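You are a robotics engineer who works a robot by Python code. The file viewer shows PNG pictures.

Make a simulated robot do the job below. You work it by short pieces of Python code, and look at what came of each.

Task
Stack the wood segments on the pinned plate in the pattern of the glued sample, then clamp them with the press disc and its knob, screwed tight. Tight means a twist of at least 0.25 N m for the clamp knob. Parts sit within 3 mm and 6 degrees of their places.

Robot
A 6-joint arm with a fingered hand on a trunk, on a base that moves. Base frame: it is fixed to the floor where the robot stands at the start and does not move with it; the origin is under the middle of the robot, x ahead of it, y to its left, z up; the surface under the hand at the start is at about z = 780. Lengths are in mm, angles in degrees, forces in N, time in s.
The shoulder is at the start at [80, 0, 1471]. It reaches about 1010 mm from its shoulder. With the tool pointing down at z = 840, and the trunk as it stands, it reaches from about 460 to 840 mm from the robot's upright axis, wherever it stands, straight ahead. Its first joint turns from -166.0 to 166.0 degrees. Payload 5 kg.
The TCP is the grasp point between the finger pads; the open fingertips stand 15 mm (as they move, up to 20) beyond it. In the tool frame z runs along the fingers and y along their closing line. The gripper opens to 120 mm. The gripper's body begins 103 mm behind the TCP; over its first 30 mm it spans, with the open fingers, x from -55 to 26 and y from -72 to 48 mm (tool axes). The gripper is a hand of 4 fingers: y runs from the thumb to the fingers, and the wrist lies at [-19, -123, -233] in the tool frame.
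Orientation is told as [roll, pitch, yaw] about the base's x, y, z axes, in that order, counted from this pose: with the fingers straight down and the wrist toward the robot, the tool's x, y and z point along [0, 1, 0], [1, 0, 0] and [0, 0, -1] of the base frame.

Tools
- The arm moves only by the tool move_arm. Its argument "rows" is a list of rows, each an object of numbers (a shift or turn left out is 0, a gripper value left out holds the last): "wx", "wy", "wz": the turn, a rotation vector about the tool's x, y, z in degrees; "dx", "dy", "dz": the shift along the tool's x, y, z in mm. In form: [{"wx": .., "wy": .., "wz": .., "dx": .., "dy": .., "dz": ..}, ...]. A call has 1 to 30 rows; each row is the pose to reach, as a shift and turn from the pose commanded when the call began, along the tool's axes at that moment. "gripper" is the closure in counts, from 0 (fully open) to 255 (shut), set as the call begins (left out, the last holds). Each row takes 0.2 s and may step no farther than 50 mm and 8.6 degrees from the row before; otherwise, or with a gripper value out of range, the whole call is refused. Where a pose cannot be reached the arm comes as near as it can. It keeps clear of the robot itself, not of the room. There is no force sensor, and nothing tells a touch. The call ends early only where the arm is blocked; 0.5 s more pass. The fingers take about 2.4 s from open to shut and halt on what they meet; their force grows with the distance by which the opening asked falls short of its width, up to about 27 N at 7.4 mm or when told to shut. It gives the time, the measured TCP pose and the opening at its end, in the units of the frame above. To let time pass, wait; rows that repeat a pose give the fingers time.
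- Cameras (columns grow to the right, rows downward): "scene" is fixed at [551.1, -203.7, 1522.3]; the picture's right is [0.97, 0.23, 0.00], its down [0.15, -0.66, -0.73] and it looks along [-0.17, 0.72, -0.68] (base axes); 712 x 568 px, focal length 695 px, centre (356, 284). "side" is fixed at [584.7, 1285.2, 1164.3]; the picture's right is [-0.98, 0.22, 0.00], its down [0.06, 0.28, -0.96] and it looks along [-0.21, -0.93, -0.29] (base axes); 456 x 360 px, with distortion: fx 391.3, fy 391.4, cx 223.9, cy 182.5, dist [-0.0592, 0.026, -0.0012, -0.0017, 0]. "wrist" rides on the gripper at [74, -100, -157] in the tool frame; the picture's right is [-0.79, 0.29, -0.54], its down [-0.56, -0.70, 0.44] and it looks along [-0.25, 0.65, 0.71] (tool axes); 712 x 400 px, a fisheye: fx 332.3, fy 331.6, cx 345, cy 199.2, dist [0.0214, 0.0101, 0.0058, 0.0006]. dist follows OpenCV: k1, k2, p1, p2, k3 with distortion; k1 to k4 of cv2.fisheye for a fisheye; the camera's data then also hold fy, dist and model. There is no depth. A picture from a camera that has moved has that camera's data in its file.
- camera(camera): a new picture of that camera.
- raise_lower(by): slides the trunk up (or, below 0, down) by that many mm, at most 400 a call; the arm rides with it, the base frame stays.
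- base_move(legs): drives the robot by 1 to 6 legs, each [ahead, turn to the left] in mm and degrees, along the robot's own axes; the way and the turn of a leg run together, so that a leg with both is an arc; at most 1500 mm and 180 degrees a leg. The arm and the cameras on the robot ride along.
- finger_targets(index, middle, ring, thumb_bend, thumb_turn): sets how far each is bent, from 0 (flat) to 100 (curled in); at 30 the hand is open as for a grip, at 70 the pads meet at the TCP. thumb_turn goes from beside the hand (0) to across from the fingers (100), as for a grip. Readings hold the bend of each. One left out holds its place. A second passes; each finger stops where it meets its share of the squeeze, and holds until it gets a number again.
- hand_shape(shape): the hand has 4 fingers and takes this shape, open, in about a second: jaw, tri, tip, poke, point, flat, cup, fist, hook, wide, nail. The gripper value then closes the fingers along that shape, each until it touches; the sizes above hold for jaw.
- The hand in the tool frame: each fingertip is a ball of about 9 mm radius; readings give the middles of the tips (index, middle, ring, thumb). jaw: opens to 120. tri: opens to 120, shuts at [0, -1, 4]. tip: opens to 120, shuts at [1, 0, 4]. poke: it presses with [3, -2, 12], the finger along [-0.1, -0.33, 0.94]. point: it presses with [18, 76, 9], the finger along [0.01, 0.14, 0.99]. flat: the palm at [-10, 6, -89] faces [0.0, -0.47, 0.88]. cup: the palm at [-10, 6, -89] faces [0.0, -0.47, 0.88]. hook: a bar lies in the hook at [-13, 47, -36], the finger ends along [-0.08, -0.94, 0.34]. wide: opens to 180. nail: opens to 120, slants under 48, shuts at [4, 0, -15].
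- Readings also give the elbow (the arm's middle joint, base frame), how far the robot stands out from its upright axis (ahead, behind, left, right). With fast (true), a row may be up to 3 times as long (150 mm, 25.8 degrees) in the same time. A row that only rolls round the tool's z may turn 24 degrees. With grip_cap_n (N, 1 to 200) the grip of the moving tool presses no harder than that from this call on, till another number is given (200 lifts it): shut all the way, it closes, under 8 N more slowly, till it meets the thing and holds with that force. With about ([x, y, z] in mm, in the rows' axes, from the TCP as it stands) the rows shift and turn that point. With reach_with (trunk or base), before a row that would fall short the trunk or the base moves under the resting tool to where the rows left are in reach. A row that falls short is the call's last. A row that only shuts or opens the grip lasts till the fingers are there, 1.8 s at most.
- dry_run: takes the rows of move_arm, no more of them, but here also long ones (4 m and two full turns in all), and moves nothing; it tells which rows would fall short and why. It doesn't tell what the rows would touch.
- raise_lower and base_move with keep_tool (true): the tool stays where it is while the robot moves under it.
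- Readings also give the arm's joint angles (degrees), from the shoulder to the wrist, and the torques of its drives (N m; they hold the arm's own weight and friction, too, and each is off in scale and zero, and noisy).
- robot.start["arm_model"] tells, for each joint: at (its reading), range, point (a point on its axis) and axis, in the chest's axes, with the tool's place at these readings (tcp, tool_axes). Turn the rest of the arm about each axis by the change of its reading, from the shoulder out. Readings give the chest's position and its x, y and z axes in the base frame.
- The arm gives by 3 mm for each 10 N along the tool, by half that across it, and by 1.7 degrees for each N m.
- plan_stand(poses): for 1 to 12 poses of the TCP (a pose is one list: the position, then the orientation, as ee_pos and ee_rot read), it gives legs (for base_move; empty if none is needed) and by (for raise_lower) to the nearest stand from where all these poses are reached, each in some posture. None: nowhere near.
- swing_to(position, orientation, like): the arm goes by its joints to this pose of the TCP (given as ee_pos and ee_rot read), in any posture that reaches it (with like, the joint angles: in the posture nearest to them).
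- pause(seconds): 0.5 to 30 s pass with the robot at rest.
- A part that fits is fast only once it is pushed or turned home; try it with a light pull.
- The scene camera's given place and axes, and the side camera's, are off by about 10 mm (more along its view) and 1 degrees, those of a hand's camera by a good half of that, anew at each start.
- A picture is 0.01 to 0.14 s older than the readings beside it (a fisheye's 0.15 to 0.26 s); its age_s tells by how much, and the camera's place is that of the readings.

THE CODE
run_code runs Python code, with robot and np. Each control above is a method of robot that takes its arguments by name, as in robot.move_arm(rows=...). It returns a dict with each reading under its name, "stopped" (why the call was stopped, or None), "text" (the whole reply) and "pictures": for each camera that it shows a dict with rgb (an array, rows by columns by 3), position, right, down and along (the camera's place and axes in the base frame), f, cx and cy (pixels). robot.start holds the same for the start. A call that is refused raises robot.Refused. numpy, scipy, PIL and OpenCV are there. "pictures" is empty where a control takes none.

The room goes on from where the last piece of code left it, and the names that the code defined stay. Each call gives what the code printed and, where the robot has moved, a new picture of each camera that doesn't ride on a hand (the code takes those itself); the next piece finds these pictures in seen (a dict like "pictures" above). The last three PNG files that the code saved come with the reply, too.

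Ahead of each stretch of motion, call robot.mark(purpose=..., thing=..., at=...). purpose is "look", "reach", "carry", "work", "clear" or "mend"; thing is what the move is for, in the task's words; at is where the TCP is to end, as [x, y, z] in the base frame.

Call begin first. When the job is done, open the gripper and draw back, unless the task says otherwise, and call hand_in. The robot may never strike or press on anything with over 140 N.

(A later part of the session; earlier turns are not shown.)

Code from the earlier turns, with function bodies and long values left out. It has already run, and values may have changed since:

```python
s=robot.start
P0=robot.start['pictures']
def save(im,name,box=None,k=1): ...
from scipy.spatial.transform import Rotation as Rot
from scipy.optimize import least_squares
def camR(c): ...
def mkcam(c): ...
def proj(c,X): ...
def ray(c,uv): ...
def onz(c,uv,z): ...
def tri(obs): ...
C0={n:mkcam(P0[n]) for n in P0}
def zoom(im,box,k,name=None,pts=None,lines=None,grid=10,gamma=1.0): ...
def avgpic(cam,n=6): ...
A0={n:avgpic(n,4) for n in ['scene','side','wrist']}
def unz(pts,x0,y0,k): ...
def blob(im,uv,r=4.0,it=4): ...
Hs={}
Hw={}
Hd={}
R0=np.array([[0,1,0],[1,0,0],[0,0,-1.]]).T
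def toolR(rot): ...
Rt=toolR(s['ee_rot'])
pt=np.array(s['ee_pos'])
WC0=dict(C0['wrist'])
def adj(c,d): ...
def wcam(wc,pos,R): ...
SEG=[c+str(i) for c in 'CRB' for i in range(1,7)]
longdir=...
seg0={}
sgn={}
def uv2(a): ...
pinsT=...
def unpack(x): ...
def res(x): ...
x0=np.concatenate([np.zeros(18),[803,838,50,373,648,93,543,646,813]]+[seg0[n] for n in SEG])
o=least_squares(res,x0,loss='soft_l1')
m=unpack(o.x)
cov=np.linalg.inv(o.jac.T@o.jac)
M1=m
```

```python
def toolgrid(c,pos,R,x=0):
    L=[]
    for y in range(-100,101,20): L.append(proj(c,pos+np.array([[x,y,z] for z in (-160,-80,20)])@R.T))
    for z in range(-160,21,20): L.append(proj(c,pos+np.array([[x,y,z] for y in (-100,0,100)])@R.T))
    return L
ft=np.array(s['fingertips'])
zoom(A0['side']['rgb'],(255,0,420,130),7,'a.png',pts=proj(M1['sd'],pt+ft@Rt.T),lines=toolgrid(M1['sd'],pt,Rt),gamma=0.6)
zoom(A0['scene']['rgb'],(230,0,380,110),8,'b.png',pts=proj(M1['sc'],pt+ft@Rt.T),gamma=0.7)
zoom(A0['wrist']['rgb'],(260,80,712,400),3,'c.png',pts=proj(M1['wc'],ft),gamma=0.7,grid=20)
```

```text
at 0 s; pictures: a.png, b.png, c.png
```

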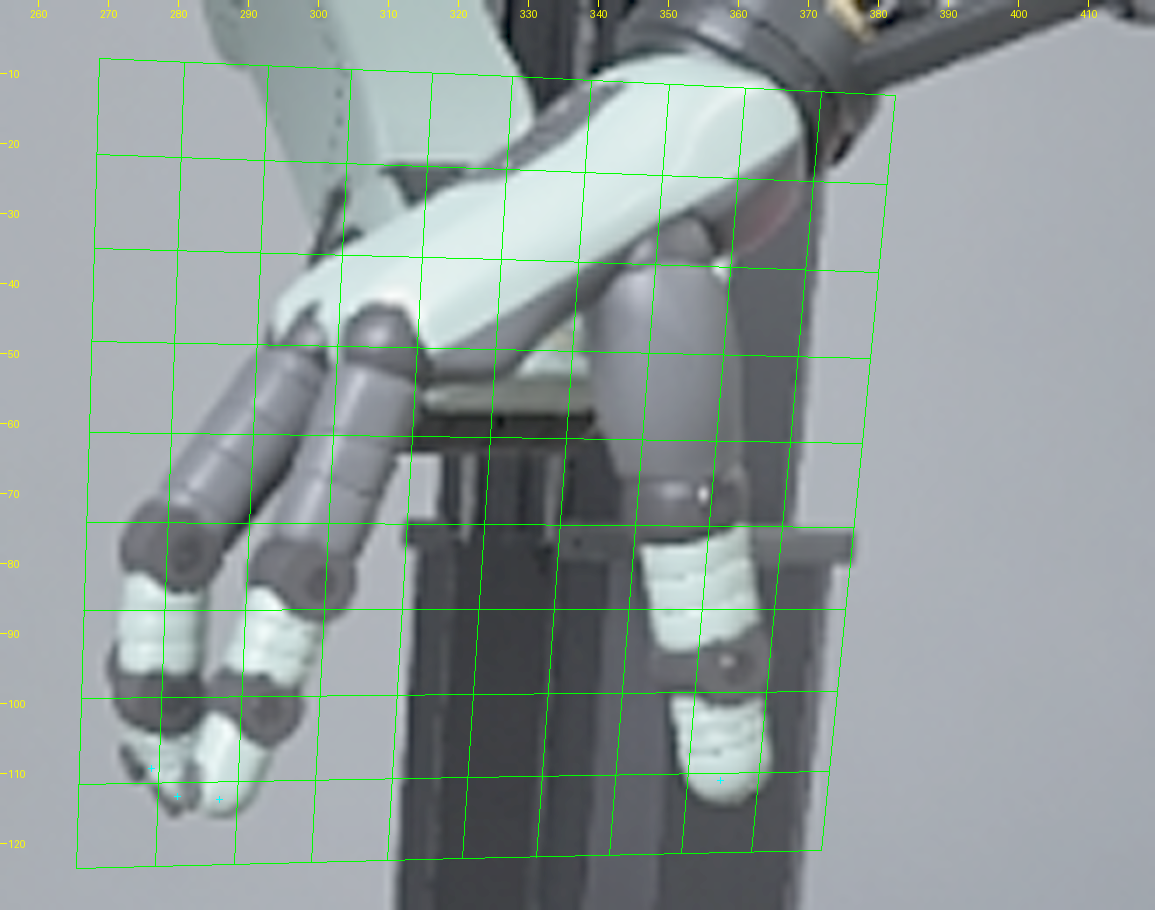

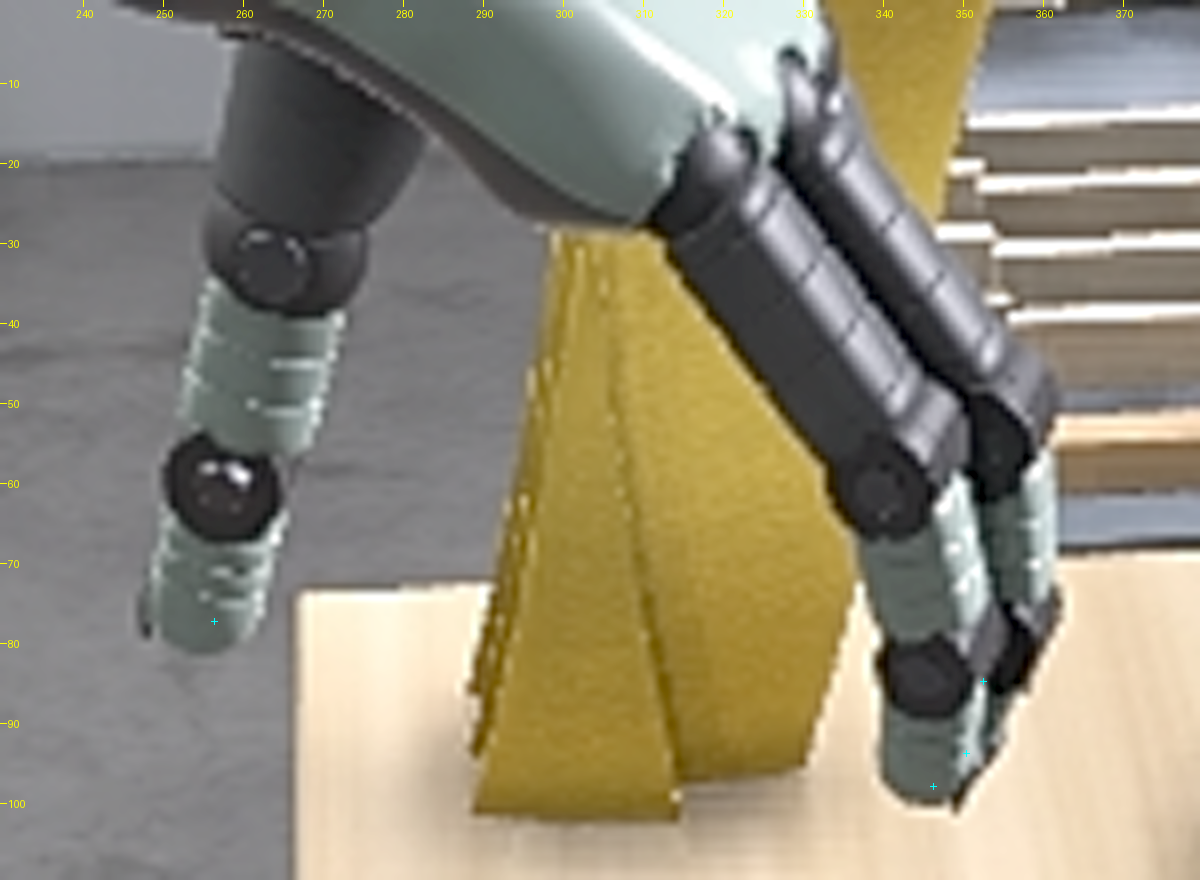

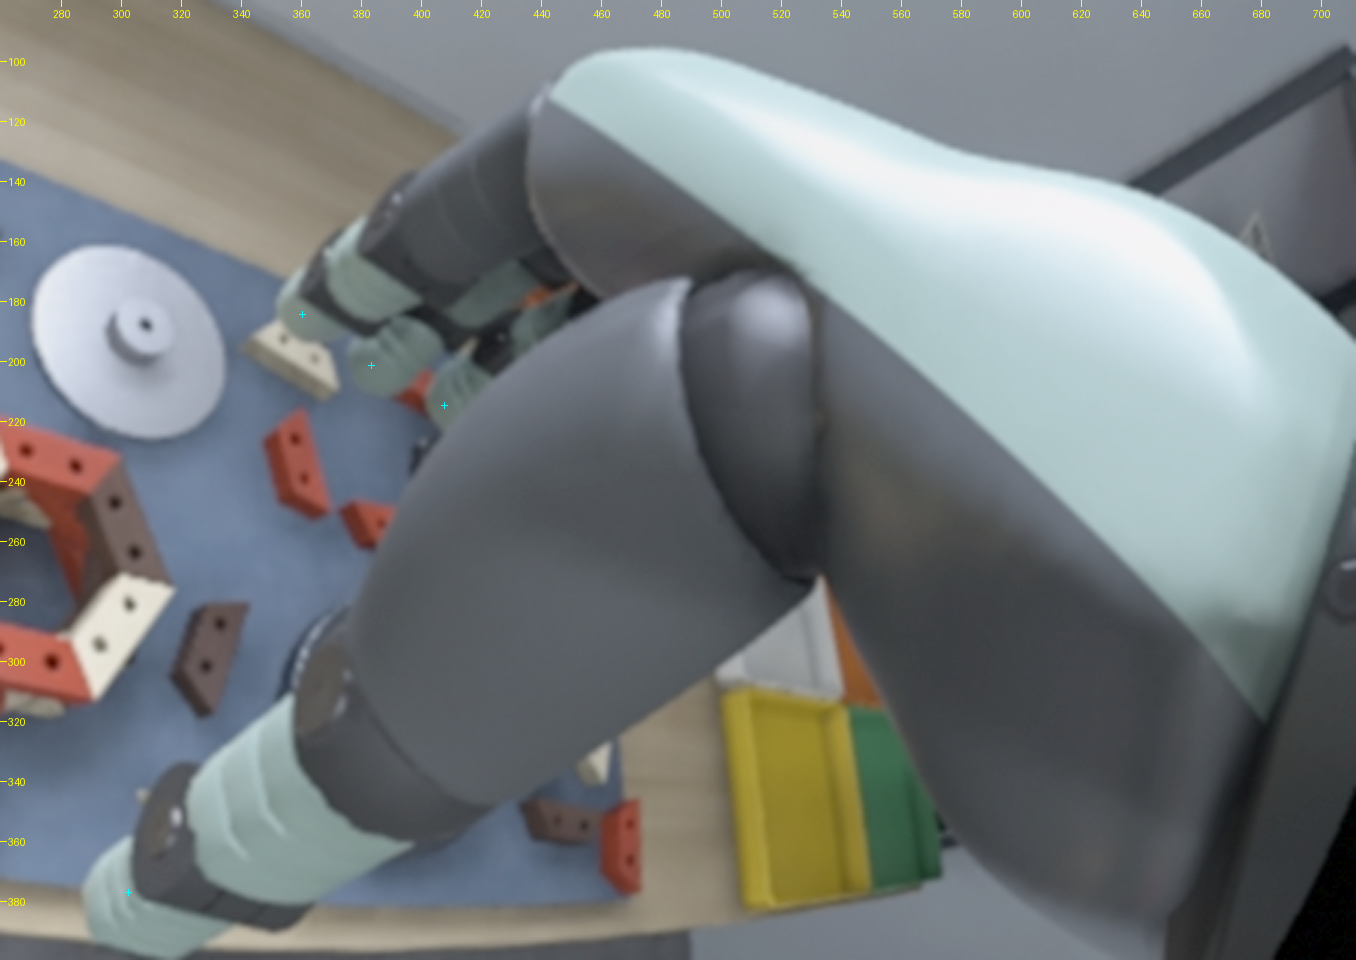

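```python
AM=s['arm_model']; idx=[0,1,3,4,5,6]
Q0=np.array(AM['at'])[idx]; AX=np.array(AM['axis'])[idx]; AX/=np.linalg.norm(AX,axis=1,keepdims=True); PT=np.array(AM['point'])[idx]; RNG=np.array(AM['range'])[idx]
TCP0=np.array(AM['tcp']); TR0=np.array(AM['tool_axes']).T
def rod(a,t):
    t=np.radians(t); K=np.array([[0,-a[2],a[1]],[a[2],0,-a[0]],[-a[1],a[0],0]]); return np.eye(3)+np.sin(t)*K+(1-np.cos(t))*K@K
def fk(q,allp=False):
    R=np.eye(3);p=np.zeros(3);pts=[]
    for i in range(6):
        pts.append(R@PT[i]+p)
        Ri=rod(AX[i],q[i]-Q0[i]); p=R@(PT[i]-Ri@PT[i])+p; R=R@Ri
    return (R@TCP0+p,R@TR0,pts) if allp else (R@TCP0+p,R@TR0)
WR=TR0.T@(PT[4]-TCP0); print('wrist in tool',WR)
SH=PT[1]; L1=np.linalg.norm(PT[2]-SH); L2=np.linalg.norm(PT[4]-PT[2])
el=lambda v:np.degrees(np.arctan2(v[2],np.hypot(v[0],v[1])))
e1=el(PT[2]-SH); e2=el(PT[4]-PT[2]); az0=np.degrees(np.arctan2(*(PT[4]-SH)[1::-1])); print(L1,L2,e1,e2,az0)
def sang(a,b,n): 
    a=a-n*(a@n); b=b-n*(b@n); return np.degrees(np.arctan2(n@np.cross(a,b),a@b))
wrap=lambda a:(a+180)%360-180
def ik(p,R):
    """pose in chest axes -> list of joint sets (not range-checked)"""
    w=p+R@WR-SH; d=np.linalg.norm(w)
    if d>L1+L2-0.5 or d<abs(L1-L2)+1: return []
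    g=np.degrees(np.arccos((d*d-L1*L1-L2*L2)/(2*L1*L2)))
    b=np.degrees(np.arctan2(L2*np.sin(np.radians(g)),L1+L2*np.cos(np.radians(g))))
    q1=Q0[0]-(np.degrees(np.arctan2(w[1],w[0]))-az0); q2=Q0[1]+(el(w)-b-e1); q3=Q0[2]+g-(e2-e1)
    R3=rod(AX[0],q1-Q0[0])@rod(AX[1],q2-Q0[1])@rod(AX[2],q3-Q0[2])
    M=R3.T@R@TR0.T; v=M@AX[5]; an=np.degrees(np.arccos(np.clip(v@AX[3],-1,1))); a0=sang(AX[3],AX[5],AX[4]); out=[]
    for sg in (-1,1):
        d5=sg*an-a0; R5=rod(AX[4],d5); d4=sang(R5@AX[5],v,AX[3]); R45=rod(AX[3],d4)@R5
        N=R45.T@M; d6=sang(AX[4],N@AX[4],AX[5])
        out.append(np.array([wrap(q1),q2,q3,wrap(Q0[3]+d4),Q0[4]+d5,wrap(Q0[5]+d6)]))
    return out
print(ik(TCP0,TR0),Q0)
def margin(q): return min((q-RNG[:,0]).min(),(RNG[:,1]-q).min())
# mat corners and table edge
print(onz(M1['sc'],np.array([[280.5,212.5],[501,199.5],[626.5,494.5],[289,525.5]]),798))
print(onz(M1['sc'],np.array([[267,75],[268.5,565]]),786))
print(robot.plan_stand(poses=[[526,779,810,0,0,0],[411,197,810,0,0,0],[683,324,810,0,0,0],[250,642,810,0,0,0],[410,410,850,0,0,90],[410,410,850,0,0,-70]]))
zoom(A0['side']['rgb'],(230,0,456,360),3,'a.png',gamma=0.5,grid=20)
```

```text
wrist in tool [ -19.45 -122.9  -233.  ]
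408.9366087794048 342.13431572994836 -38.59512263520241 18.559908244149447 83.41023636570961
[array([ -83.41,   45.97,   69.07,  -38.45, -105.99,   69.43]), array([ -83.41,   45.97,   69.07,  141.54,  106.  , -110.58])] [ -83.41   45.97   69.07  -38.45 -105.99   69.43]
[[195.08 733.39 798.  ]
 [573.15 854.03 798.  ]
 [757.87 288.42 798.  ]
 [381.46 165.55 798.  ]]
[[  -4.59 1265.24  786.  ]
 [ 370.09  121.6   786.  ]]
{'stopped': None, 'text': 'legs: [[0.0, 76.0], [309.2, 0.0], [0.0, -61.0]]\nby: 0.0', 'legs': [[0.0, 76.0], [309.2, 0.0], [0.0, -61.0]], 'by': 0.0, 'pictures': {}}
at 0 s; pictures: scene, side, a.png
```

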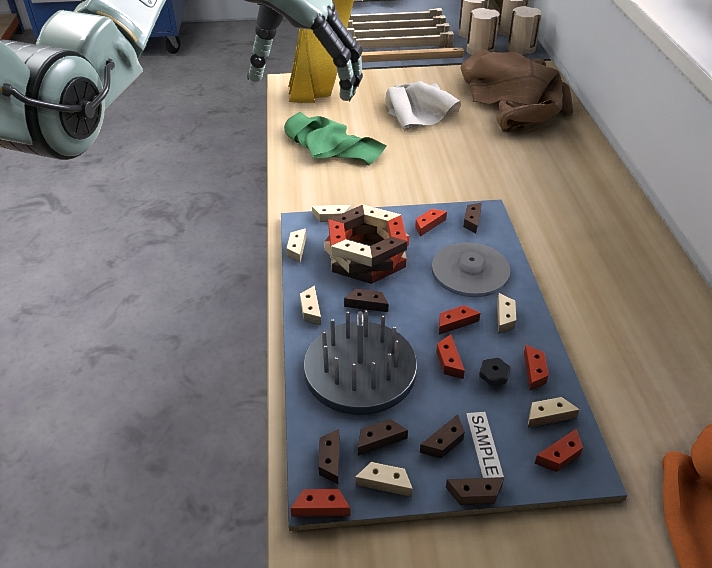

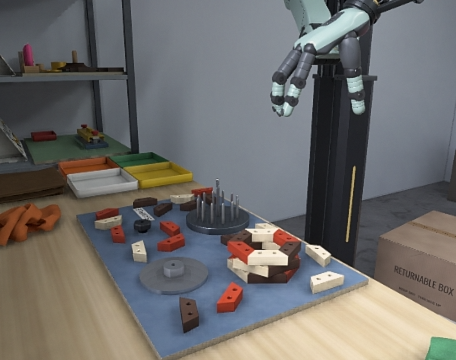

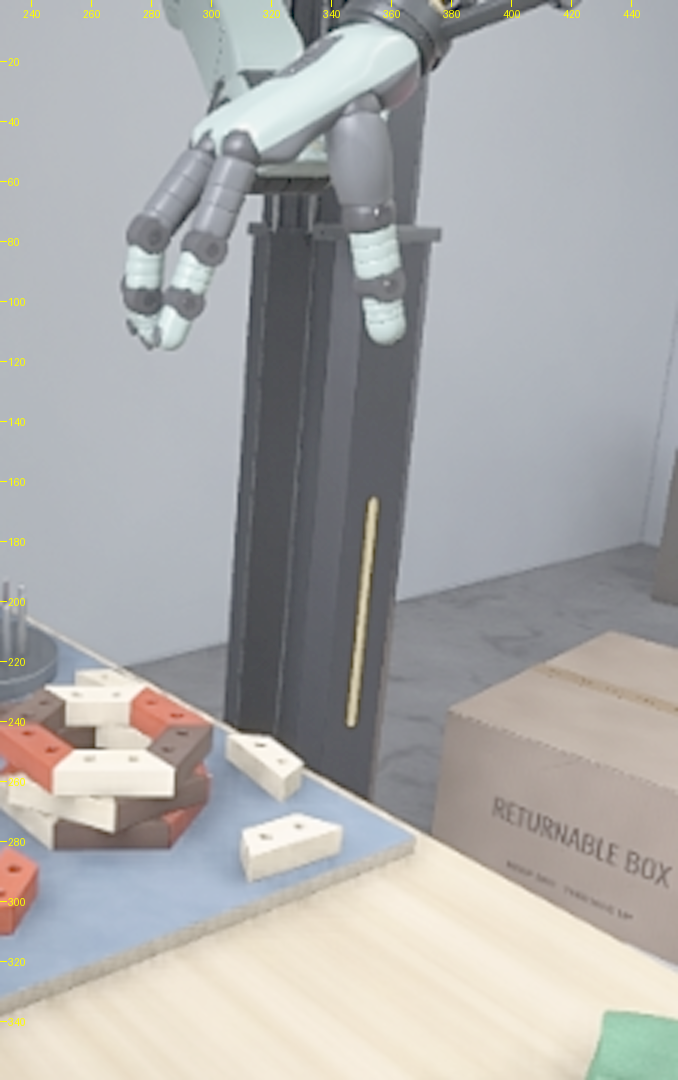

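```python
W0=wcam(M1['wc'],pt,Rt)
zoom(A0['wrist']['rgb'],(0,300,712,400),2,'a.png',gamma=0.5,grid=20)
zoom(A0['wrist']['rgb'],(320,340,620,400),5,'b.png',gamma=0.5,grid=20)
for z in (0,200,300,400): print(z,onz(W0,np.array([[490,392],[490,399],[400,395],[330,396]]),z)[:,:2].round(0).tolist())
for z in (300,350,400,450): print(z,onz(M1['sd'],np.array([[378,236],[435,211],[456,258]]),z)[:,:2].round(0).tolist())
nT=uv2(18.1); tT=uv2(108.1)
def Rz(a): return rod(np.array([0,0,1.]),a)
def graspR(yaw,lean=0): return Rz(yaw)@R0@rod(np.array([0,1,0.]),lean)
print('wrist offset lean +25',graspR(0,25)@WR,' lean -25',graspR(0,-25)@WR)
def feas(p,R,chest,hd):
    q=ik(Rz(-hd)@(np.array(p)-chest),Rz(-hd)@R)
    return max([margin(x) for x in q],default=-99)
def yawset(p,chest,hd,lean):
    return ''.join('#' if feas(p,graspR(y,lean),chest,hd)>5 else '.' for y in range(-180,180,10))
for d,l,hz,hd in [(0,380,1471,18),(0,380,1371,18),(0,380,1271,18),(0,300,1371,108)]:
    ch=d*nT+l*tT+[0,0,hz]; print('stand',ch,hd)
    for n,p in [('plate',[410,410,830]),('B1',[526,779,805]),('R5',[683,324,805]),('R6',[411,197,805]),('C2',[250,642,805]),('C3',[311,506,805]),('C4',[600,552,805])]:
        print('%6s'%n,yawset(p,ch,hd,0),yawset(p,ch,hd,25),yawset(p,ch,hd,-25))
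```

```text
0 [[715.0, -1073.0], [672.0, -1082.0], [506.0, -346.0], [382.0, 17.0]]
200 [[629.0, -783.0], [593.0, -791.0], [453.0, -173.0], [350.0, 131.0]]
300 [[586.0, -639.0], [553.0, -646.0], [427.0, -87.0], [333.0, 189.0]]
400 [[543.0, -494.0], [514.0, -500.0], [401.0, -0.0], [317.0, 246.0]]
300 [[-631.0, -408.0], [-1213.0, -669.0], [-853.0, -95.0]]
350 [[-561.0, -310.0], [-1108.0, -556.0], [-769.0, -15.0]]
400 [[-490.0, -212.0], [-1004.0, -442.0], [-686.0, 65.0]]
450 [[-420.0, -114.0], [-900.0, -329.0], [-603.0, 145.0]]
wrist offset lean +25 [-122.9  -116.1   202.95]  lean -25 [-122.9    80.84  219.39]
stand [-118.06  361.2  1471.  ] 18
 plate ........######################...... ......########################...... ...........#####################....
    B1 ................##########.......... .............#########.............. ....................##########......
    R5 ...............####................. ..........#######................... ..................######............
    R6 ################################.... ########################............ ......###########################...
    C2 ............######################.. ..........######################.... ...............#####################
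    C3 ..........#####################..... ........#####################....... .............####################...
    C4 .............############........... ..........###########............... .................############.......
stand [-118.06  361.2  1371.  ] 18
 plate ...........################......... ........#################........... .............#################......
    B1 .............################....... ..........###############........... ..................###############...
    R5 ...........############............. ........############................ ...............############.........
    R6 .......###################.......... .....###################............ ..........##################........
    C2 ...............################..... ............################........ .................#################..
    C3 .............###############........ ..........################.......... ...............################.....
    C4 ..........##################........ ........################............ ...............#################....
stand [-118.06  361.2  1271.  ] 18
 plate .............###########............ ..........############.............. ................############........
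    B1 ............###################..... .........#################.......... ................##################..
    R5 .........################........... ......###############............... ..............###############.......
    R6 ..........#############............. ......###############............... ............##############..........
    C2 .................###########........ ..............############.......... ...................#############....
    C3 ...............###########.......... ...........#############............ .................############.......
    C4 ........######################...... ......###################........... .............#####################..
stand [ -93.2   285.15 1371.  ] 108
 plate ..........###################....... .......######################....... .............##################.....
    B1 .................########........... .............#########.............. .....................########.......
    R5 .................................... ...........######................... ....................####............
    R6 .......######################..#.... ....#####################........... .......#######################......
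    C2 ..............#################..... ...........##################....... ................##################..
    C3 ............#################....... .........##################......... ...............#################....
    C4 ..............##########............ ..........###########............... ..................###########.......
at 0 s; pictures: a.png, b.png
```

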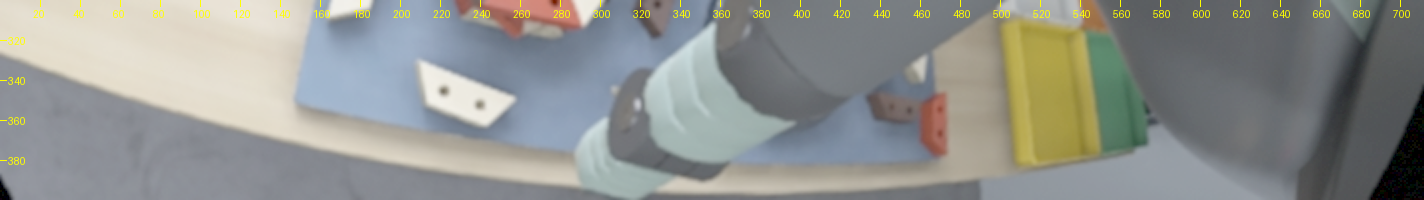

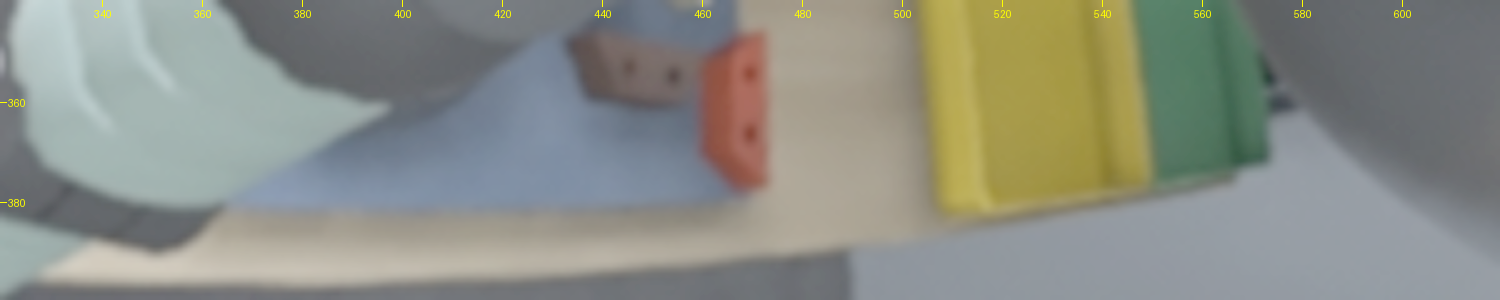

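```python
LOG=[]; SHOTS=[]
def rec(r,show=True):
    global cur
    cur=r; LOG.append({k:v for k,v in r.items() if k not in('pictures','text')})
    if show: print('t',r['time_s'],'pos',r['ee_pos'],'rot',r['ee_rot'],'open',r['opening'],'bend',r['bend'],'stopped',r['stopped'])
    return r
def shot(tag,cams=('wrist','scene','side'),n=2):
    d=dict(tag=tag,r=LOG[-1])
    for c in cams: d[c]=avgpic(c,n)
    SHOTS.append(d); return d
rec(s); SHOTS.append(dict(tag='start',r=LOG[-1],**A0))
robot.mark(purpose='reach',thing='wood segments',at=[276.6,660.1,1091.3])
r=rec(robot.hand_shape(shape='tip')); print(r['text'])
S=shot('tip open')
ft=np.array(r['fingertips'])
zoom(S['side']['rgb'],(255,0,420,130),7,'a.png',pts=proj(M1['sd'],pt+ft@Rt.T),lines=toolgrid(M1['sd'],pt,Rt),gamma=0.6)
zoom(S['scene']['rgb'],(230,0,380,110),8,'b.png',pts=proj(M1['sc'],pt+ft@Rt.T),gamma=0.7)
zoom(S['wrist']['rgb'],(260,80,712,400),3,'c.png',pts=proj(M1['wc'],ft),gamma=0.7,grid=20)
print(S['wrist']['position'])
```

```text
t 0.0 pos [276.6, 660.1, 1091.3] rot [0.0, 0.0, 0.0] open 119.5 bend [30.0, 30.0, 30.0, 30.0, 97.0] stopped None
t 0.9 pos [276.4, 660.1, 1091.4] rot [0.0, 0.0, 0.0] open 116.0 bend [32.0, 90.0, 94.0, 30.0, 97.0] stopped None
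time_s: 0.9
ee_pos: [276.4, 660.1, 1091.4]
ee_rot: [0.0, 0.0, 0.0]
opening: 116.0
shape: tip
bend: [32.0, 90.0, 94.0, 30.0, 97.0]
fingertips: [[-0.2, 63.3, 5.2], [-12.6, -4.2, -50.3], [-33.1, -7.9, -62.7], [-0.1, -70.4, 1.6]]
joint angles: [-83.4, 46.0, 0.0, 69.0, -38.5, -106.0, 69.5]
joint torques: [-0.76, 18.01, 1.54, 7.96, -1.1, 0.65, 0.3]
elbow: [116.7, 316.9, 1214.9]
trunk travel left (down, up): [-750.0, 90.0]
robot x, y, heading: [-1.8, -2.4, -0.0]
stands out: [353.0, 296.0, 750.0, 338.0]
chest position: [-0.2, 0.1, 1471.0]
chest axes: [[1.0, 0.0, 0.0], [0.0, 1.0, -0.0002], [0.0, 0.0002, 1.0]]
[ 176.6  731.7 1248.7]
at 1 s; pictures: scene, side, a.png, b.png, c.png
```

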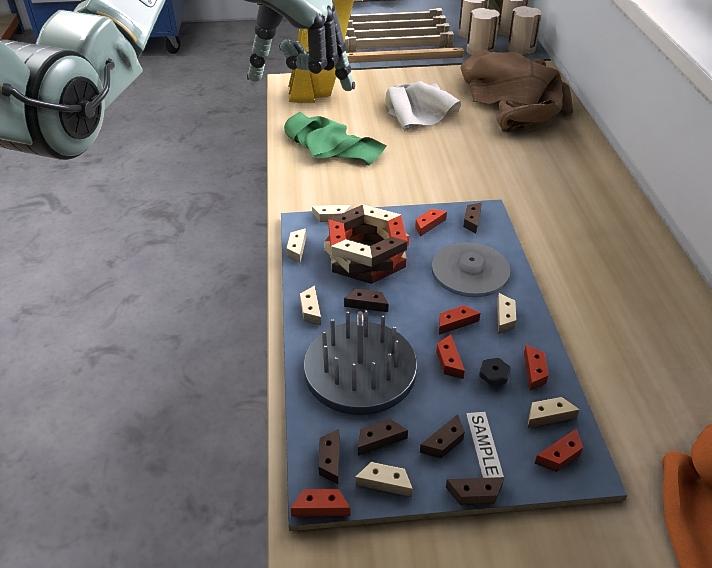

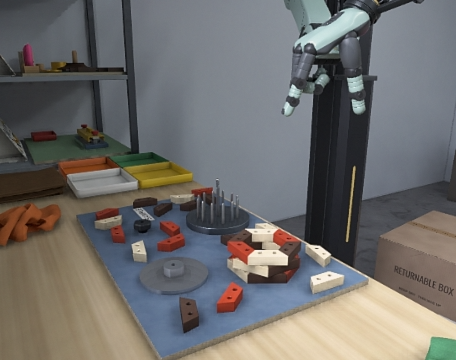

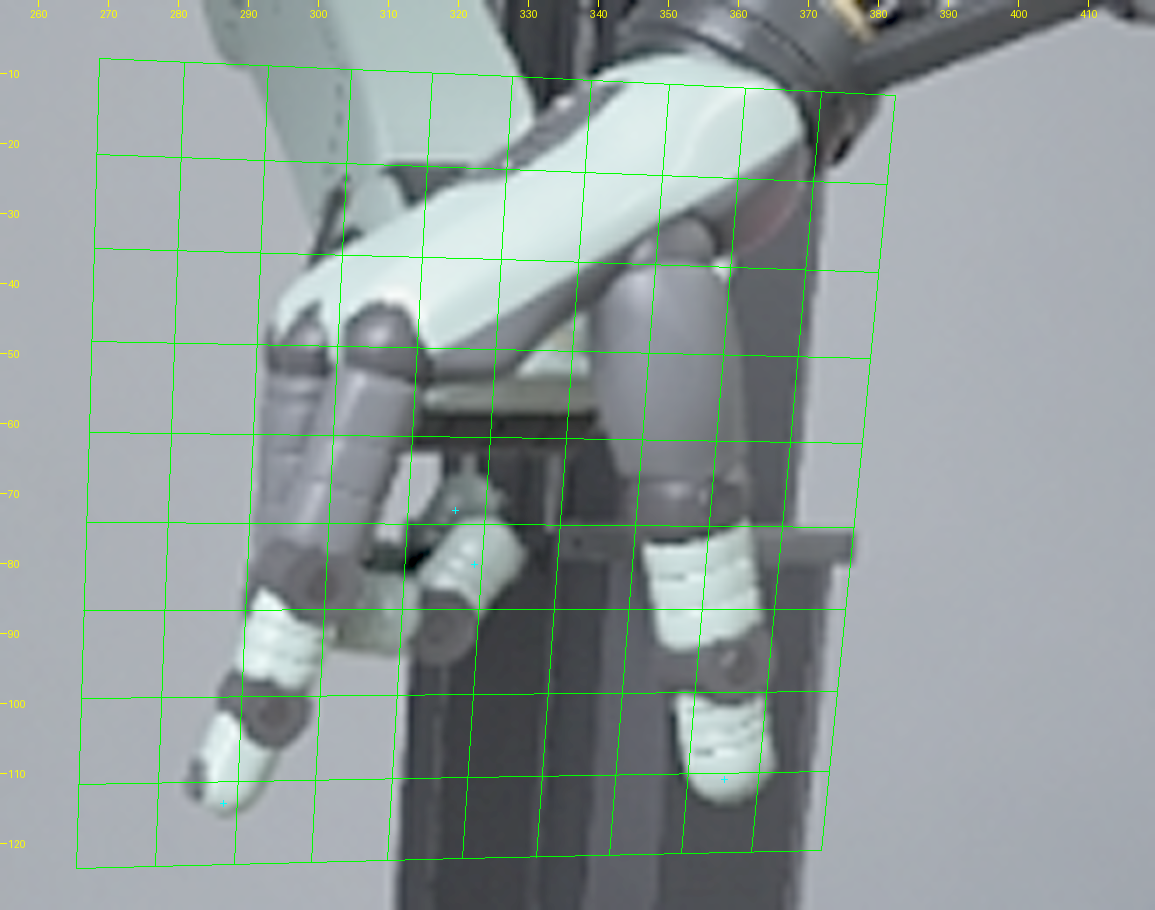

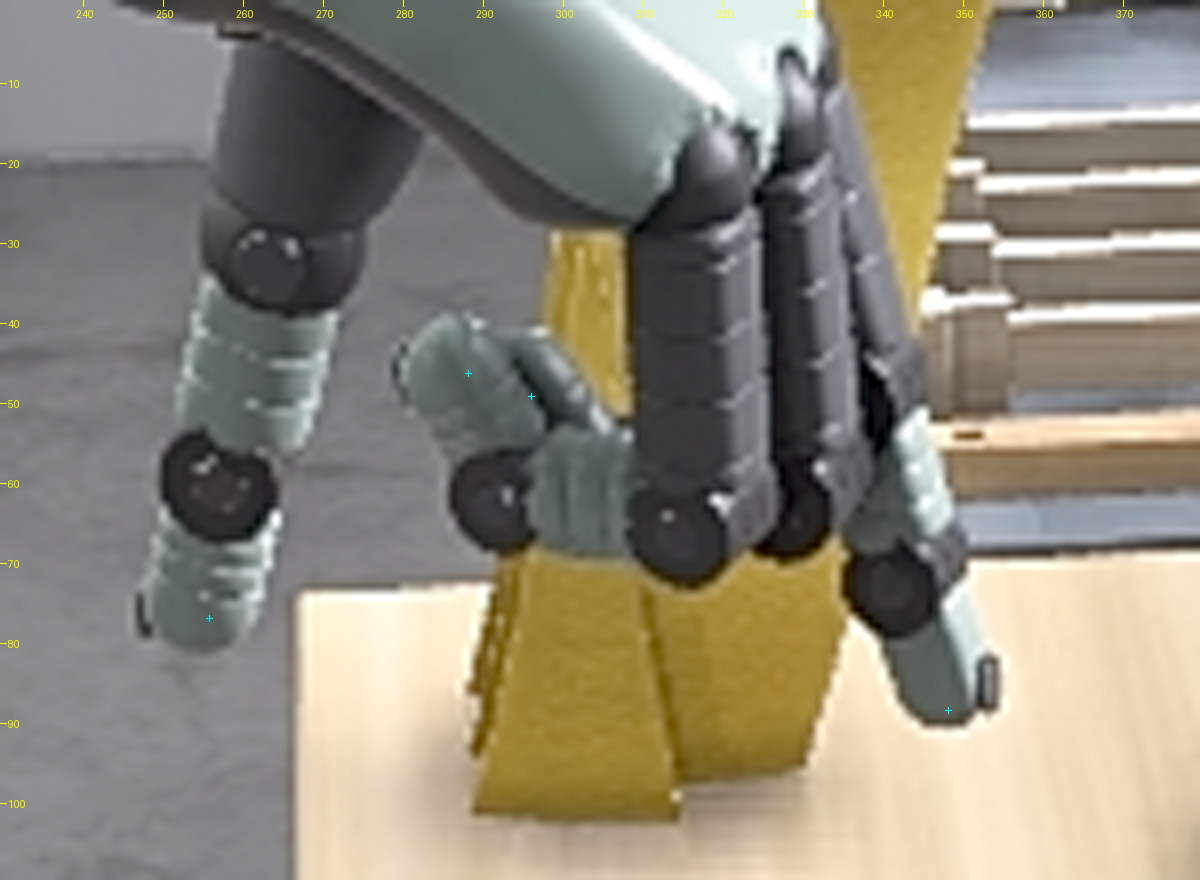

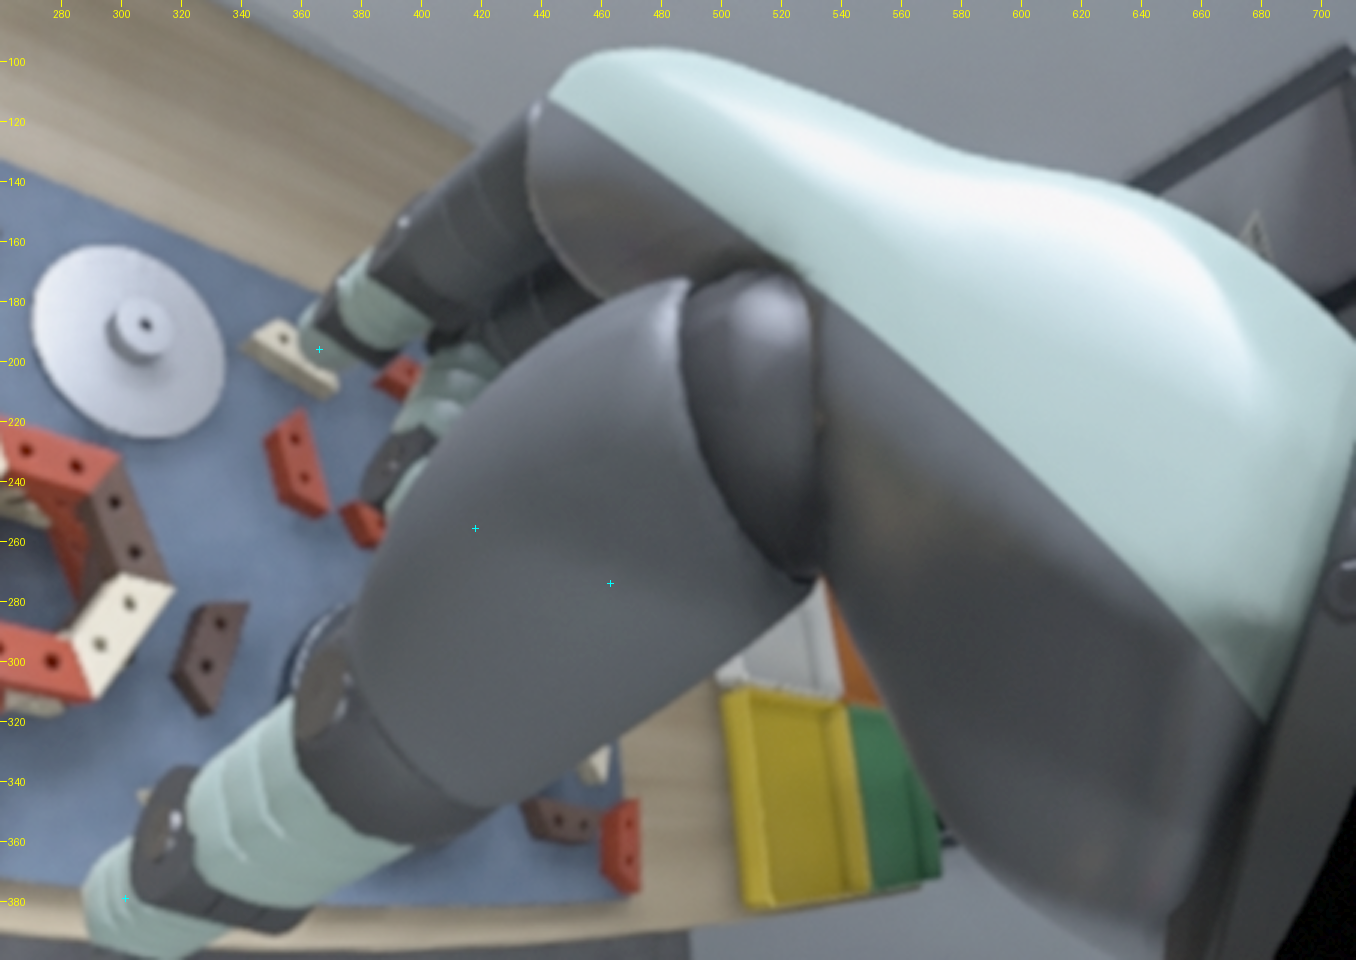

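```python
from scipy.optimize import linear_sum_assignment
TARG=[(L,c,wrap(a+30*L+k*180)) for L in range(3) for c,a in (('C',17.9),('R',-42.1),('B',-102.1)) for k in (0,1)]
PC=np.array([410,410.])
def marg2(p,R,chest,hd):
    q=ik(Rz(-hd)@(np.array(p)-chest),Rz(-hd)@R)
    return max([min(115-abs(x[4]),(x[2]-8)*0.6,147-x[2]) for x in q],default=-99)
def evalstand(ch,hd,lean=-25,show=False):
    pk={(n,t):min(marg2([*M1['seg'][n][:2],z],graspR(M1['seg'][n][2]+180*t,lean),ch,hd) for z in (803,860)) for n in SEG for t in (0,1)}
    pl={(i,t):min(marg2([*(PC+47*uv2(a)[:2]),z],graspR(a+180*t,lean),ch,hd) for z in (822+18*L,890)) for i,(L,c,a) in enumerate(TARG) for t in (0,1)}
    Cst=np.full((18,18),1e4);Tp=np.zeros((18,18),int);Mg=np.zeros((18,18))
    for i,(L,c,a) in enumerate(TARG):
        for j,n in enumerate(SEG):
            if n[0]!=c: continue
            for t in (0,1):
                mg=min(pk[n,t],pl[i,t]); dy=abs(wrap(a+180*t-20)-wrap(M1['seg'][n][2]+180*t-20))
                cst=(1000 if mg<3 else 0)+max(0,15-mg)*3+dy*0.3
                if cst<Cst[i,j]: Cst[i,j]=cst;Tp[i,j]=t;Mg[i,j]=mg
    ii,jj=linear_sum_assignment(Cst)
    if show:
        for i,j in zip(ii,jj): print(TARG[i],SEG[j],'type',Tp[i,j],'yaw pick %.0f place %.0f'%(wrap(M1['seg'][SEG[j]][2]+180*Tp[i,j]),wrap(TARG[i][2]+180*Tp[i,j])),'margins %.0f %.0f'%(pk[SEG[j],Tp[i,j]],pl[i,Tp[i,j]]))
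    return Cst[ii,jj].sum()
out=[]
for d in (0,40):
  for l in (260,300,340,380):
    for hz in (1471,1430,1390,1350):
        out.append((round(evalstand(d*nT+l*tT+[0,0,hz],18)),d,l,hz))
for o_ in sorted(out)[:14]: print(o_)
b=[o_ for o_ in sorted(out) if o_[1]==0][0]; evalstand(b[1]*nT+b[2]*tT+[0,0,b[3]],18,show=True)
for hd,l in [(0,0),(54,0),(108,0),(108,150),(108,320),(63,320),(18,320)]:
    print(hd,l,[x.round(0) for x in ik(Rz(-hd)@(pt-l*tT-[0,0,1471]),Rz(-hd)@Rt)][:1])
```

```text
(4006, 40, 380, 1430)
(4062, 40, 300, 1430)
(4356, 40, 340, 1471)
(4369, 40, 340, 1430)
(5061, 0, 380, 1390)
(5066, 40, 260, 1430)
(5122, 40, 380, 1390)
(5336, 40, 260, 1471)
(5344, 40, 300, 1471)
(5369, 0, 340, 1430)
(5408, 0, 340, 1390)
(5554, 40, 340, 1390)
(5568, 40, 380, 1471)
(5593, 0, 300, 1471)
(0, 'C', 17.900000000000006) C2 type 0 yaw pick 7 place 18 margins 12 30
(0, 'C', -162.10000000000002) C4 type 1 yaw pick 5 place 18 margins 34 17
(0, 'R', -42.099999999999994) R2 type 0 yaw pick -54 place -42 margins 9 9
(0, 'R', 137.89999999999998) R5 type 0 yaw pick 137 place 138 margins -99 -12
(0, 'B', -102.1) B2 type 1 yaw pick 92 place 78 margins 28 18
(0, 'B', 77.89999999999998) B3 type 0 yaw pick 13 place 78 margins 27 26
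(1, 'C', 47.900000000000006) C3 type 0 yaw pick 23 place 48 margins 19 27
(1, 'C', -132.10000000000002) C6 type 1 yaw pick 89 place 48 margins 13 18
(1, 'R', -12.099999999999994) R6 type 0 yaw pick -77 place -12 margins 6 25
(1, 'R', 167.89999999999998) R4 type 1 yaw pick 9 place -12 margins 33 19
(1, 'B', -72.1) B4 type 1 yaw pick 125 place 108 margins -5 1
(1, 'B', 107.89999999999998) B6 type 0 yaw pick 104 place 108 margins 15 7
(2, 'C', 77.89999999999998) C1 type 0 yaw pick 104 place 78 margins 32 26
(2, 'C', -102.10000000000002) C5 type 0 yaw pick -65 place -102 margins -99 -21
(2, 'R', 17.900000000000006) R3 type 0 yaw pick 23 place 18 margins 45 30
(2, 'R', -162.10000000000002) R1 type 1 yaw pick 146 place 18 margins 17 17
(2, 'B', -42.099999999999994) B1 type 0 yaw pick -1 place -42 margins 7 9
(2, 'B', 137.89999999999998) B5 type 1 yaw pick -35 place -42 margins 27 1
0 0 [array([ -83.,   46.,   69.,  -38., -106.,   70.])]
54 0 [array([ -26.,   38.,   85.,  -39., -110.,   62.])]
108 0 [array([  36.,   38.,   84.,  -37., -106.,   57.])]
108 150 [array([  46.,   25.,  109.,  -34., -110.,   43.])]
108 320 [array([  65.,   14.,  127.,  -26., -110.,   27.])]
63 320 [array([  12.,   10.,  133.,  -31., -114.,   31.])]
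18 320 [array([ -42.,   12.,  131.,  -36., -117.,   37.])]
at 1 s; pictures: none, as the robot has not moved
```

```python
out=[]
for d in (80,120,160,200):
  for l in (300,340,380,420):
    for hz in (1530,1500,1471,1440,1410):
        out.append((round(evalstand(d*nT+l*tT+[0,0,hz],18)),d,l,hz))
for d in (80,120,160,200): print([o_ for o_ in sorted(out) if o_[1]==d][:4])
b=[o_ for o_ in sorted(out) if o_[1]==80][0]; evalstand(b[1]*nT+b[2]*tT+[0,0,b[3]],18,show=True)
def endof(legs,x=np.zeros(3),h=0.):
    x=x.copy()
    for a_,t in legs:
        x+=a_*uv2(h+t/2)*(np.sinc(t/360)); h+=t
    return x,h
for P in ([700,450,810],[900,500,810],[1100,550,810],[526,779,810]):
    q=robot.plan_stand(poses=[P+[0,0,18]]); 
    if q.get('legs') is not None:
        x,h=endof(q['legs']); print(P,q['legs'],q['by'],'d',x@nT,'l',x@tT,h)
    else: print(P,q['text'])
```

```text
[(2712, 80, 380, 1440), (2787, 80, 300, 1440), (2988, 80, 380, 1471), (3010, 80, 300, 1471)]
[(382, 120, 340, 1500), (1351, 120, 380, 1471), (1647, 120, 380, 1500), (2403, 120, 340, 1471)]
[(344, 160, 340, 1530), (374, 160, 340, 1500), (1307, 160, 380, 1500), (1352, 160, 420, 1471)]
[(271, 200, 380, 1530), (362, 200, 380, 1500), (1300, 200, 420, 1530), (1309, 200, 340, 1530)]
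(0, 'C', 17.900000000000006) C2 type 0 yaw pick 7 place 18 margins 10 25
(0, 'C', -162.10000000000002) C4 type 1 yaw pick 5 place 18 margins 40 15
(0, 'R', -42.099999999999994) R6 type 0 yaw pick -77 place -42 margins 12 13
(0, 'R', 137.89999999999998) R5 type 1 yaw pick -43 place -42 margins 12 3
(0, 'B', -102.1) B2 type 1 yaw pick 92 place 78 margins 30 19
(0, 'B', 77.89999999999998) B3 type 0 yaw pick 13 place 78 margins 26 26
(1, 'C', 47.900000000000006) C3 type 0 yaw pick 23 place 48 margins 19 23
(1, 'C', -132.10000000000002) C6 type 1 yaw pick 89 place 48 margins 11 18
(1, 'R', -12.099999999999994) R1 type 0 yaw pick -34 place -12 margins 9 31
(1, 'R', 167.89999999999998) R4 type 1 yaw pick 9 place -12 margins 40 22
(1, 'B', -72.1) B4 type 0 yaw pick -55 place -72 margins 16 -4
(1, 'B', 107.89999999999998) B6 type 0 yaw pick 104 place 108 margins 13 7
(2, 'C', 77.89999999999998) C1 type 0 yaw pick 104 place 78 margins 29 26
(2, 'C', -102.10000000000002) C5 type 0 yaw pick -65 place -102 margins -99 -19
(2, 'R', 17.900000000000006) R3 type 0 yaw pick 23 place 18 margins 39 25
(2, 'R', -162.10000000000002) R2 type 1 yaw pick 126 place 18 margins 12 15
(2, 'B', -42.099999999999994) B1 type 0 yaw pick -1 place -42 margins 23 13
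(2, 'B', 137.89999999999998) B5 type 1 yaw pick -35 place -42 margins 30 3
[700, 450, 810] [[0.0, 45.0], [106.1, 0.0], [0.0, -45.0]] -200.0 d 94.61971789111321 l 48.00332265798015 0.0
[900, 500, 810] [[0.0, 26.6], [335.4, 0.0], [0.0, -26.6]] -100.0 d 331.7159205715868 l 49.57527649287147 0.0
[1100, 550, 810] [[0.0, 21.8], [403.9, 0.0], [0.0, -6.8]] -400.0 d 403.0581182201331 l 26.06459930336981 15.0
[526, 779, 810] [[0.0, 76.0], [309.2, 0.0], [0.0, -76.0]] -100.0 d 164.3084407869912 l 261.93009809135685 0.0
at 1 s; pictures: scene, side
```

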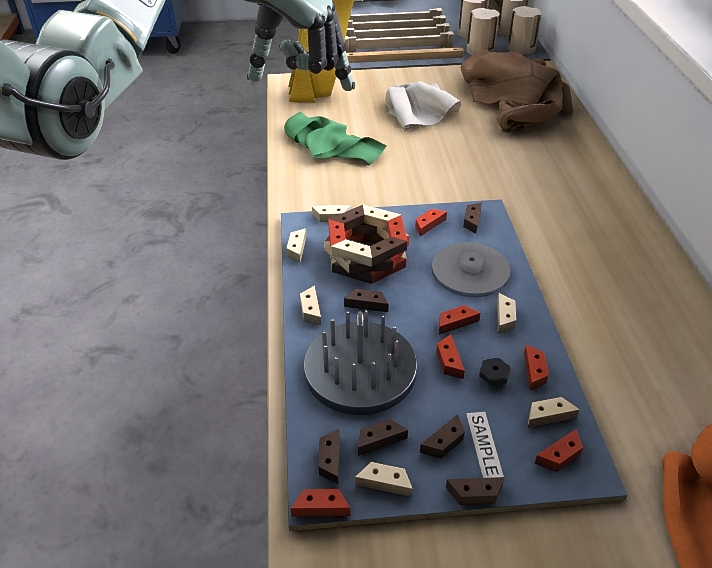

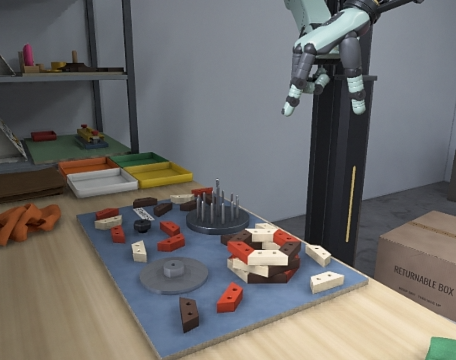

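```python
robot.mark(purpose='look',thing='room for the base under the table',at=[12,715,1091])
r=rec(robot.base_move(legs=[[0,22]])); print(r['text'])
S=shot('turn22')
zoom(S['wrist']['rgb'],(0,0,712,400),2,'a.png',gamma=0.6,grid=40)
Rr=toolR(r['ee_rot']); print(Rr.T@(S['wrist']['position']-r['ee_pos']))
```

```text
t 2.8 pos [7.5, 715.4, 1090.3] rot [0.0, 0.0, 22.3] open 116.0 bend [32.0, 93.0, 95.0, 30.0, 97.0] stopped None
time_s: 2.8
ee_pos: [7.5, 715.4, 1090.3]
ee_rot: [0.0, 0.0, 22.3]
opening: 116.0
shape: tip
bend: [32.0, 93.0, 95.0, 30.0, 97.0]
fingertips: [[-0.2, 63.3, 5.2], [-12.2, -3.3, -55.9], [-33.2, -9.3, -64.8], [-0.1, -70.4, 1.6]]
joint angles: [-83.4, 45.9, 0.0, 69.1, -38.5, -106.0, 69.5]
joint torques: [-0.78, 17.01, 1.28, 7.95, -0.98, 0.57, 0.33]
elbow: [-11.3, 338.5, 1215.8]
trunk travel left (down, up): [-750.0, 90.0]
robot x, y, heading: [1.1, 1.3, 22.0]
stands out: [353.0, 296.0, 750.0, 338.0]
chest position: [0.2, -0.0, 1471.0]
chest axes: [[0.9257, 0.3782, -0.0003], [-0.3782, 0.9257, -0.0001], [0.0002, 0.0002, 1.0]]
[  72.87  -99.92 -158.1 ]
at 3 s; pictures: scene, side, a.png
```

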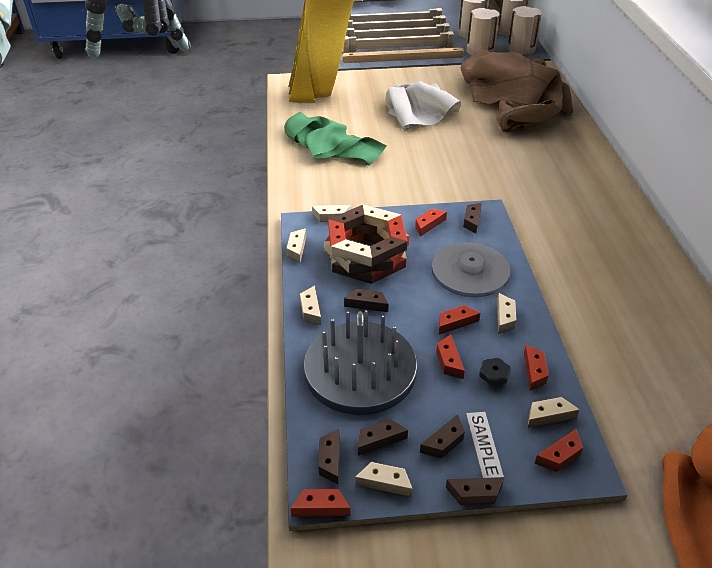

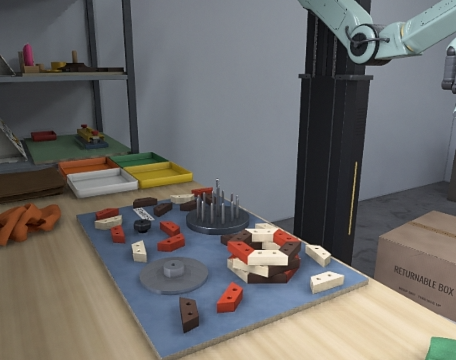

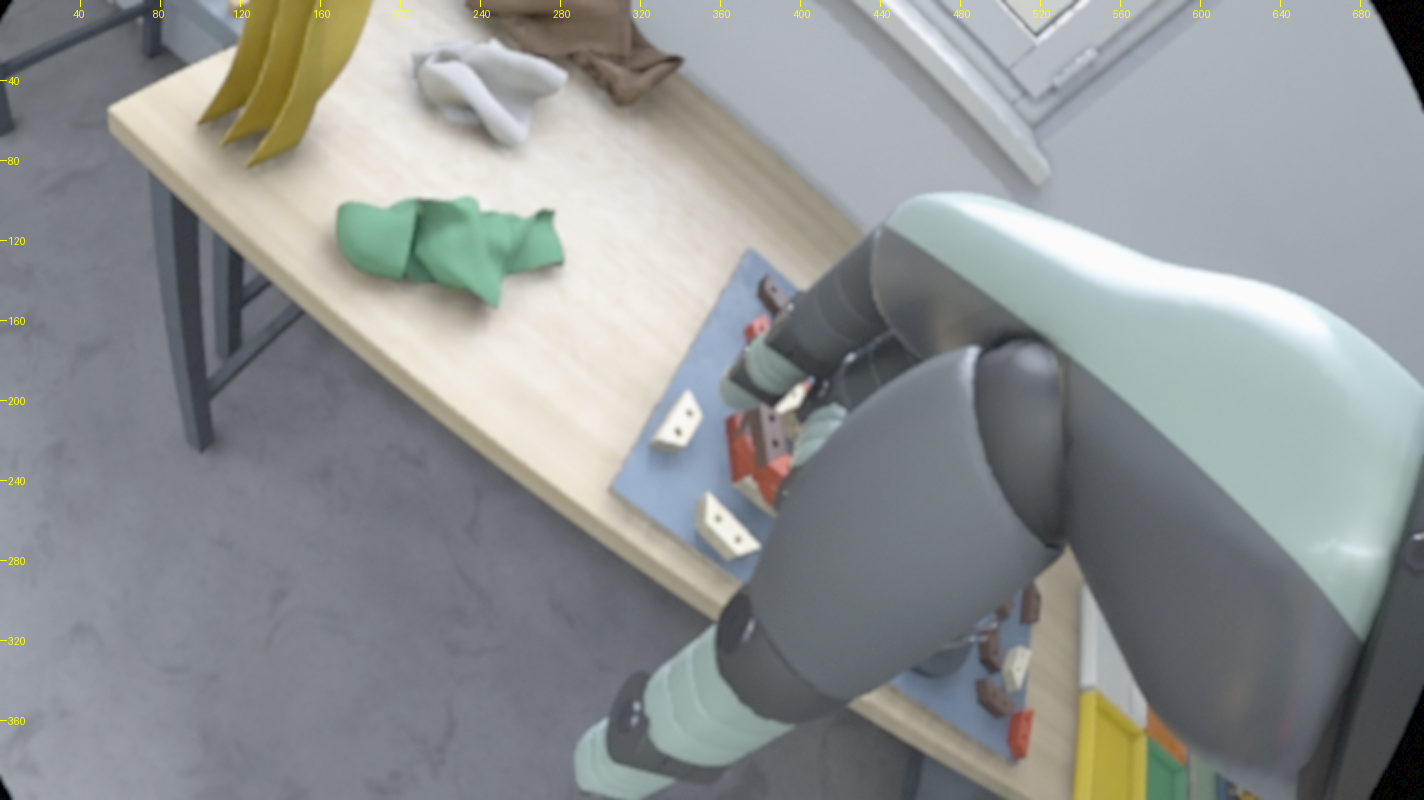

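```python
def wc_of(S,wc=None):
    wc=wc or M1['wc']; n=mkcam(S['wrist'])
    # the given camera rides rigidly on the tool: apply the fitted mount correction to it
    Rtool=n['R'].T@WC0['R']; ptool=n['p']-Rtool@WC0['p']
    return wcam(wc,ptool,Rtool)
W=wc_of(S)
dl=lambda X:np.stack([X@nT,X@tT,X[...,2]],-1).round(0)
print('left leg foot',dl(onz(W,np.array([100,224.]),0)))
for z in (0,100,200,400,600): print(z,'right leg',dl(onz(W,np.array([[457,380.],[455,398]]),z)).tolist())
print('table edge',dl(onz(W,np.array([[54,54.],[200,172],[350,297]]),785)))
print('floor seen to',dl(onz(W,np.array([[200,190.],[300,275],[425,355]]),0)))
zoom(S['wrist']['rgb'],(360,320,560,400),6,'a.png',gamma=0.5,grid=20)
def rb(h,pts): return np.array(pts)@Rz(h).T
L=[proj(M1['sd'],rb(22.2,[[x,y,z] for z in (700,1100)])) for x in (-100,0,100) for y in (0,)]
L+= [proj(M1['sd'],rb(22.2,[[x,0,z] for x in (-100,100)])) for z in (780,1000,1100)]
zoom(S['side']['rgb'],(260,0,420,290),4,'b.png',gamma=0.45,grid=20,lines=L)
```

```text
left leg foot [ 427. 1161.    0.]
0 right leg [[752.0, -681.0, 0.0], [649.0, -697.0, 0.0]]
100 right leg [[702.0, -567.0, 100.0], [607.0, -581.0, 100.0]]
200 right leg [[652.0, -452.0, 200.0], [565.0, -466.0, 200.0]]
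400 right leg [[551.0, -224.0, 400.0], [481.0, -235.0, 400.0]]
600 right leg [[451.0, 4.0, 600.0], [397.0, -4.0, 600.0]]
table edge [[ 392. 1206.  785.]
 [ 406.  843.  785.]
 [ 387.  520.  785.]]
floor seen to [[ 813.  957.    0.]
 [ 777.  400.    0.]
 [ 785. -393.    0.]]
at 3 s; pictures: a.png, b.png
```

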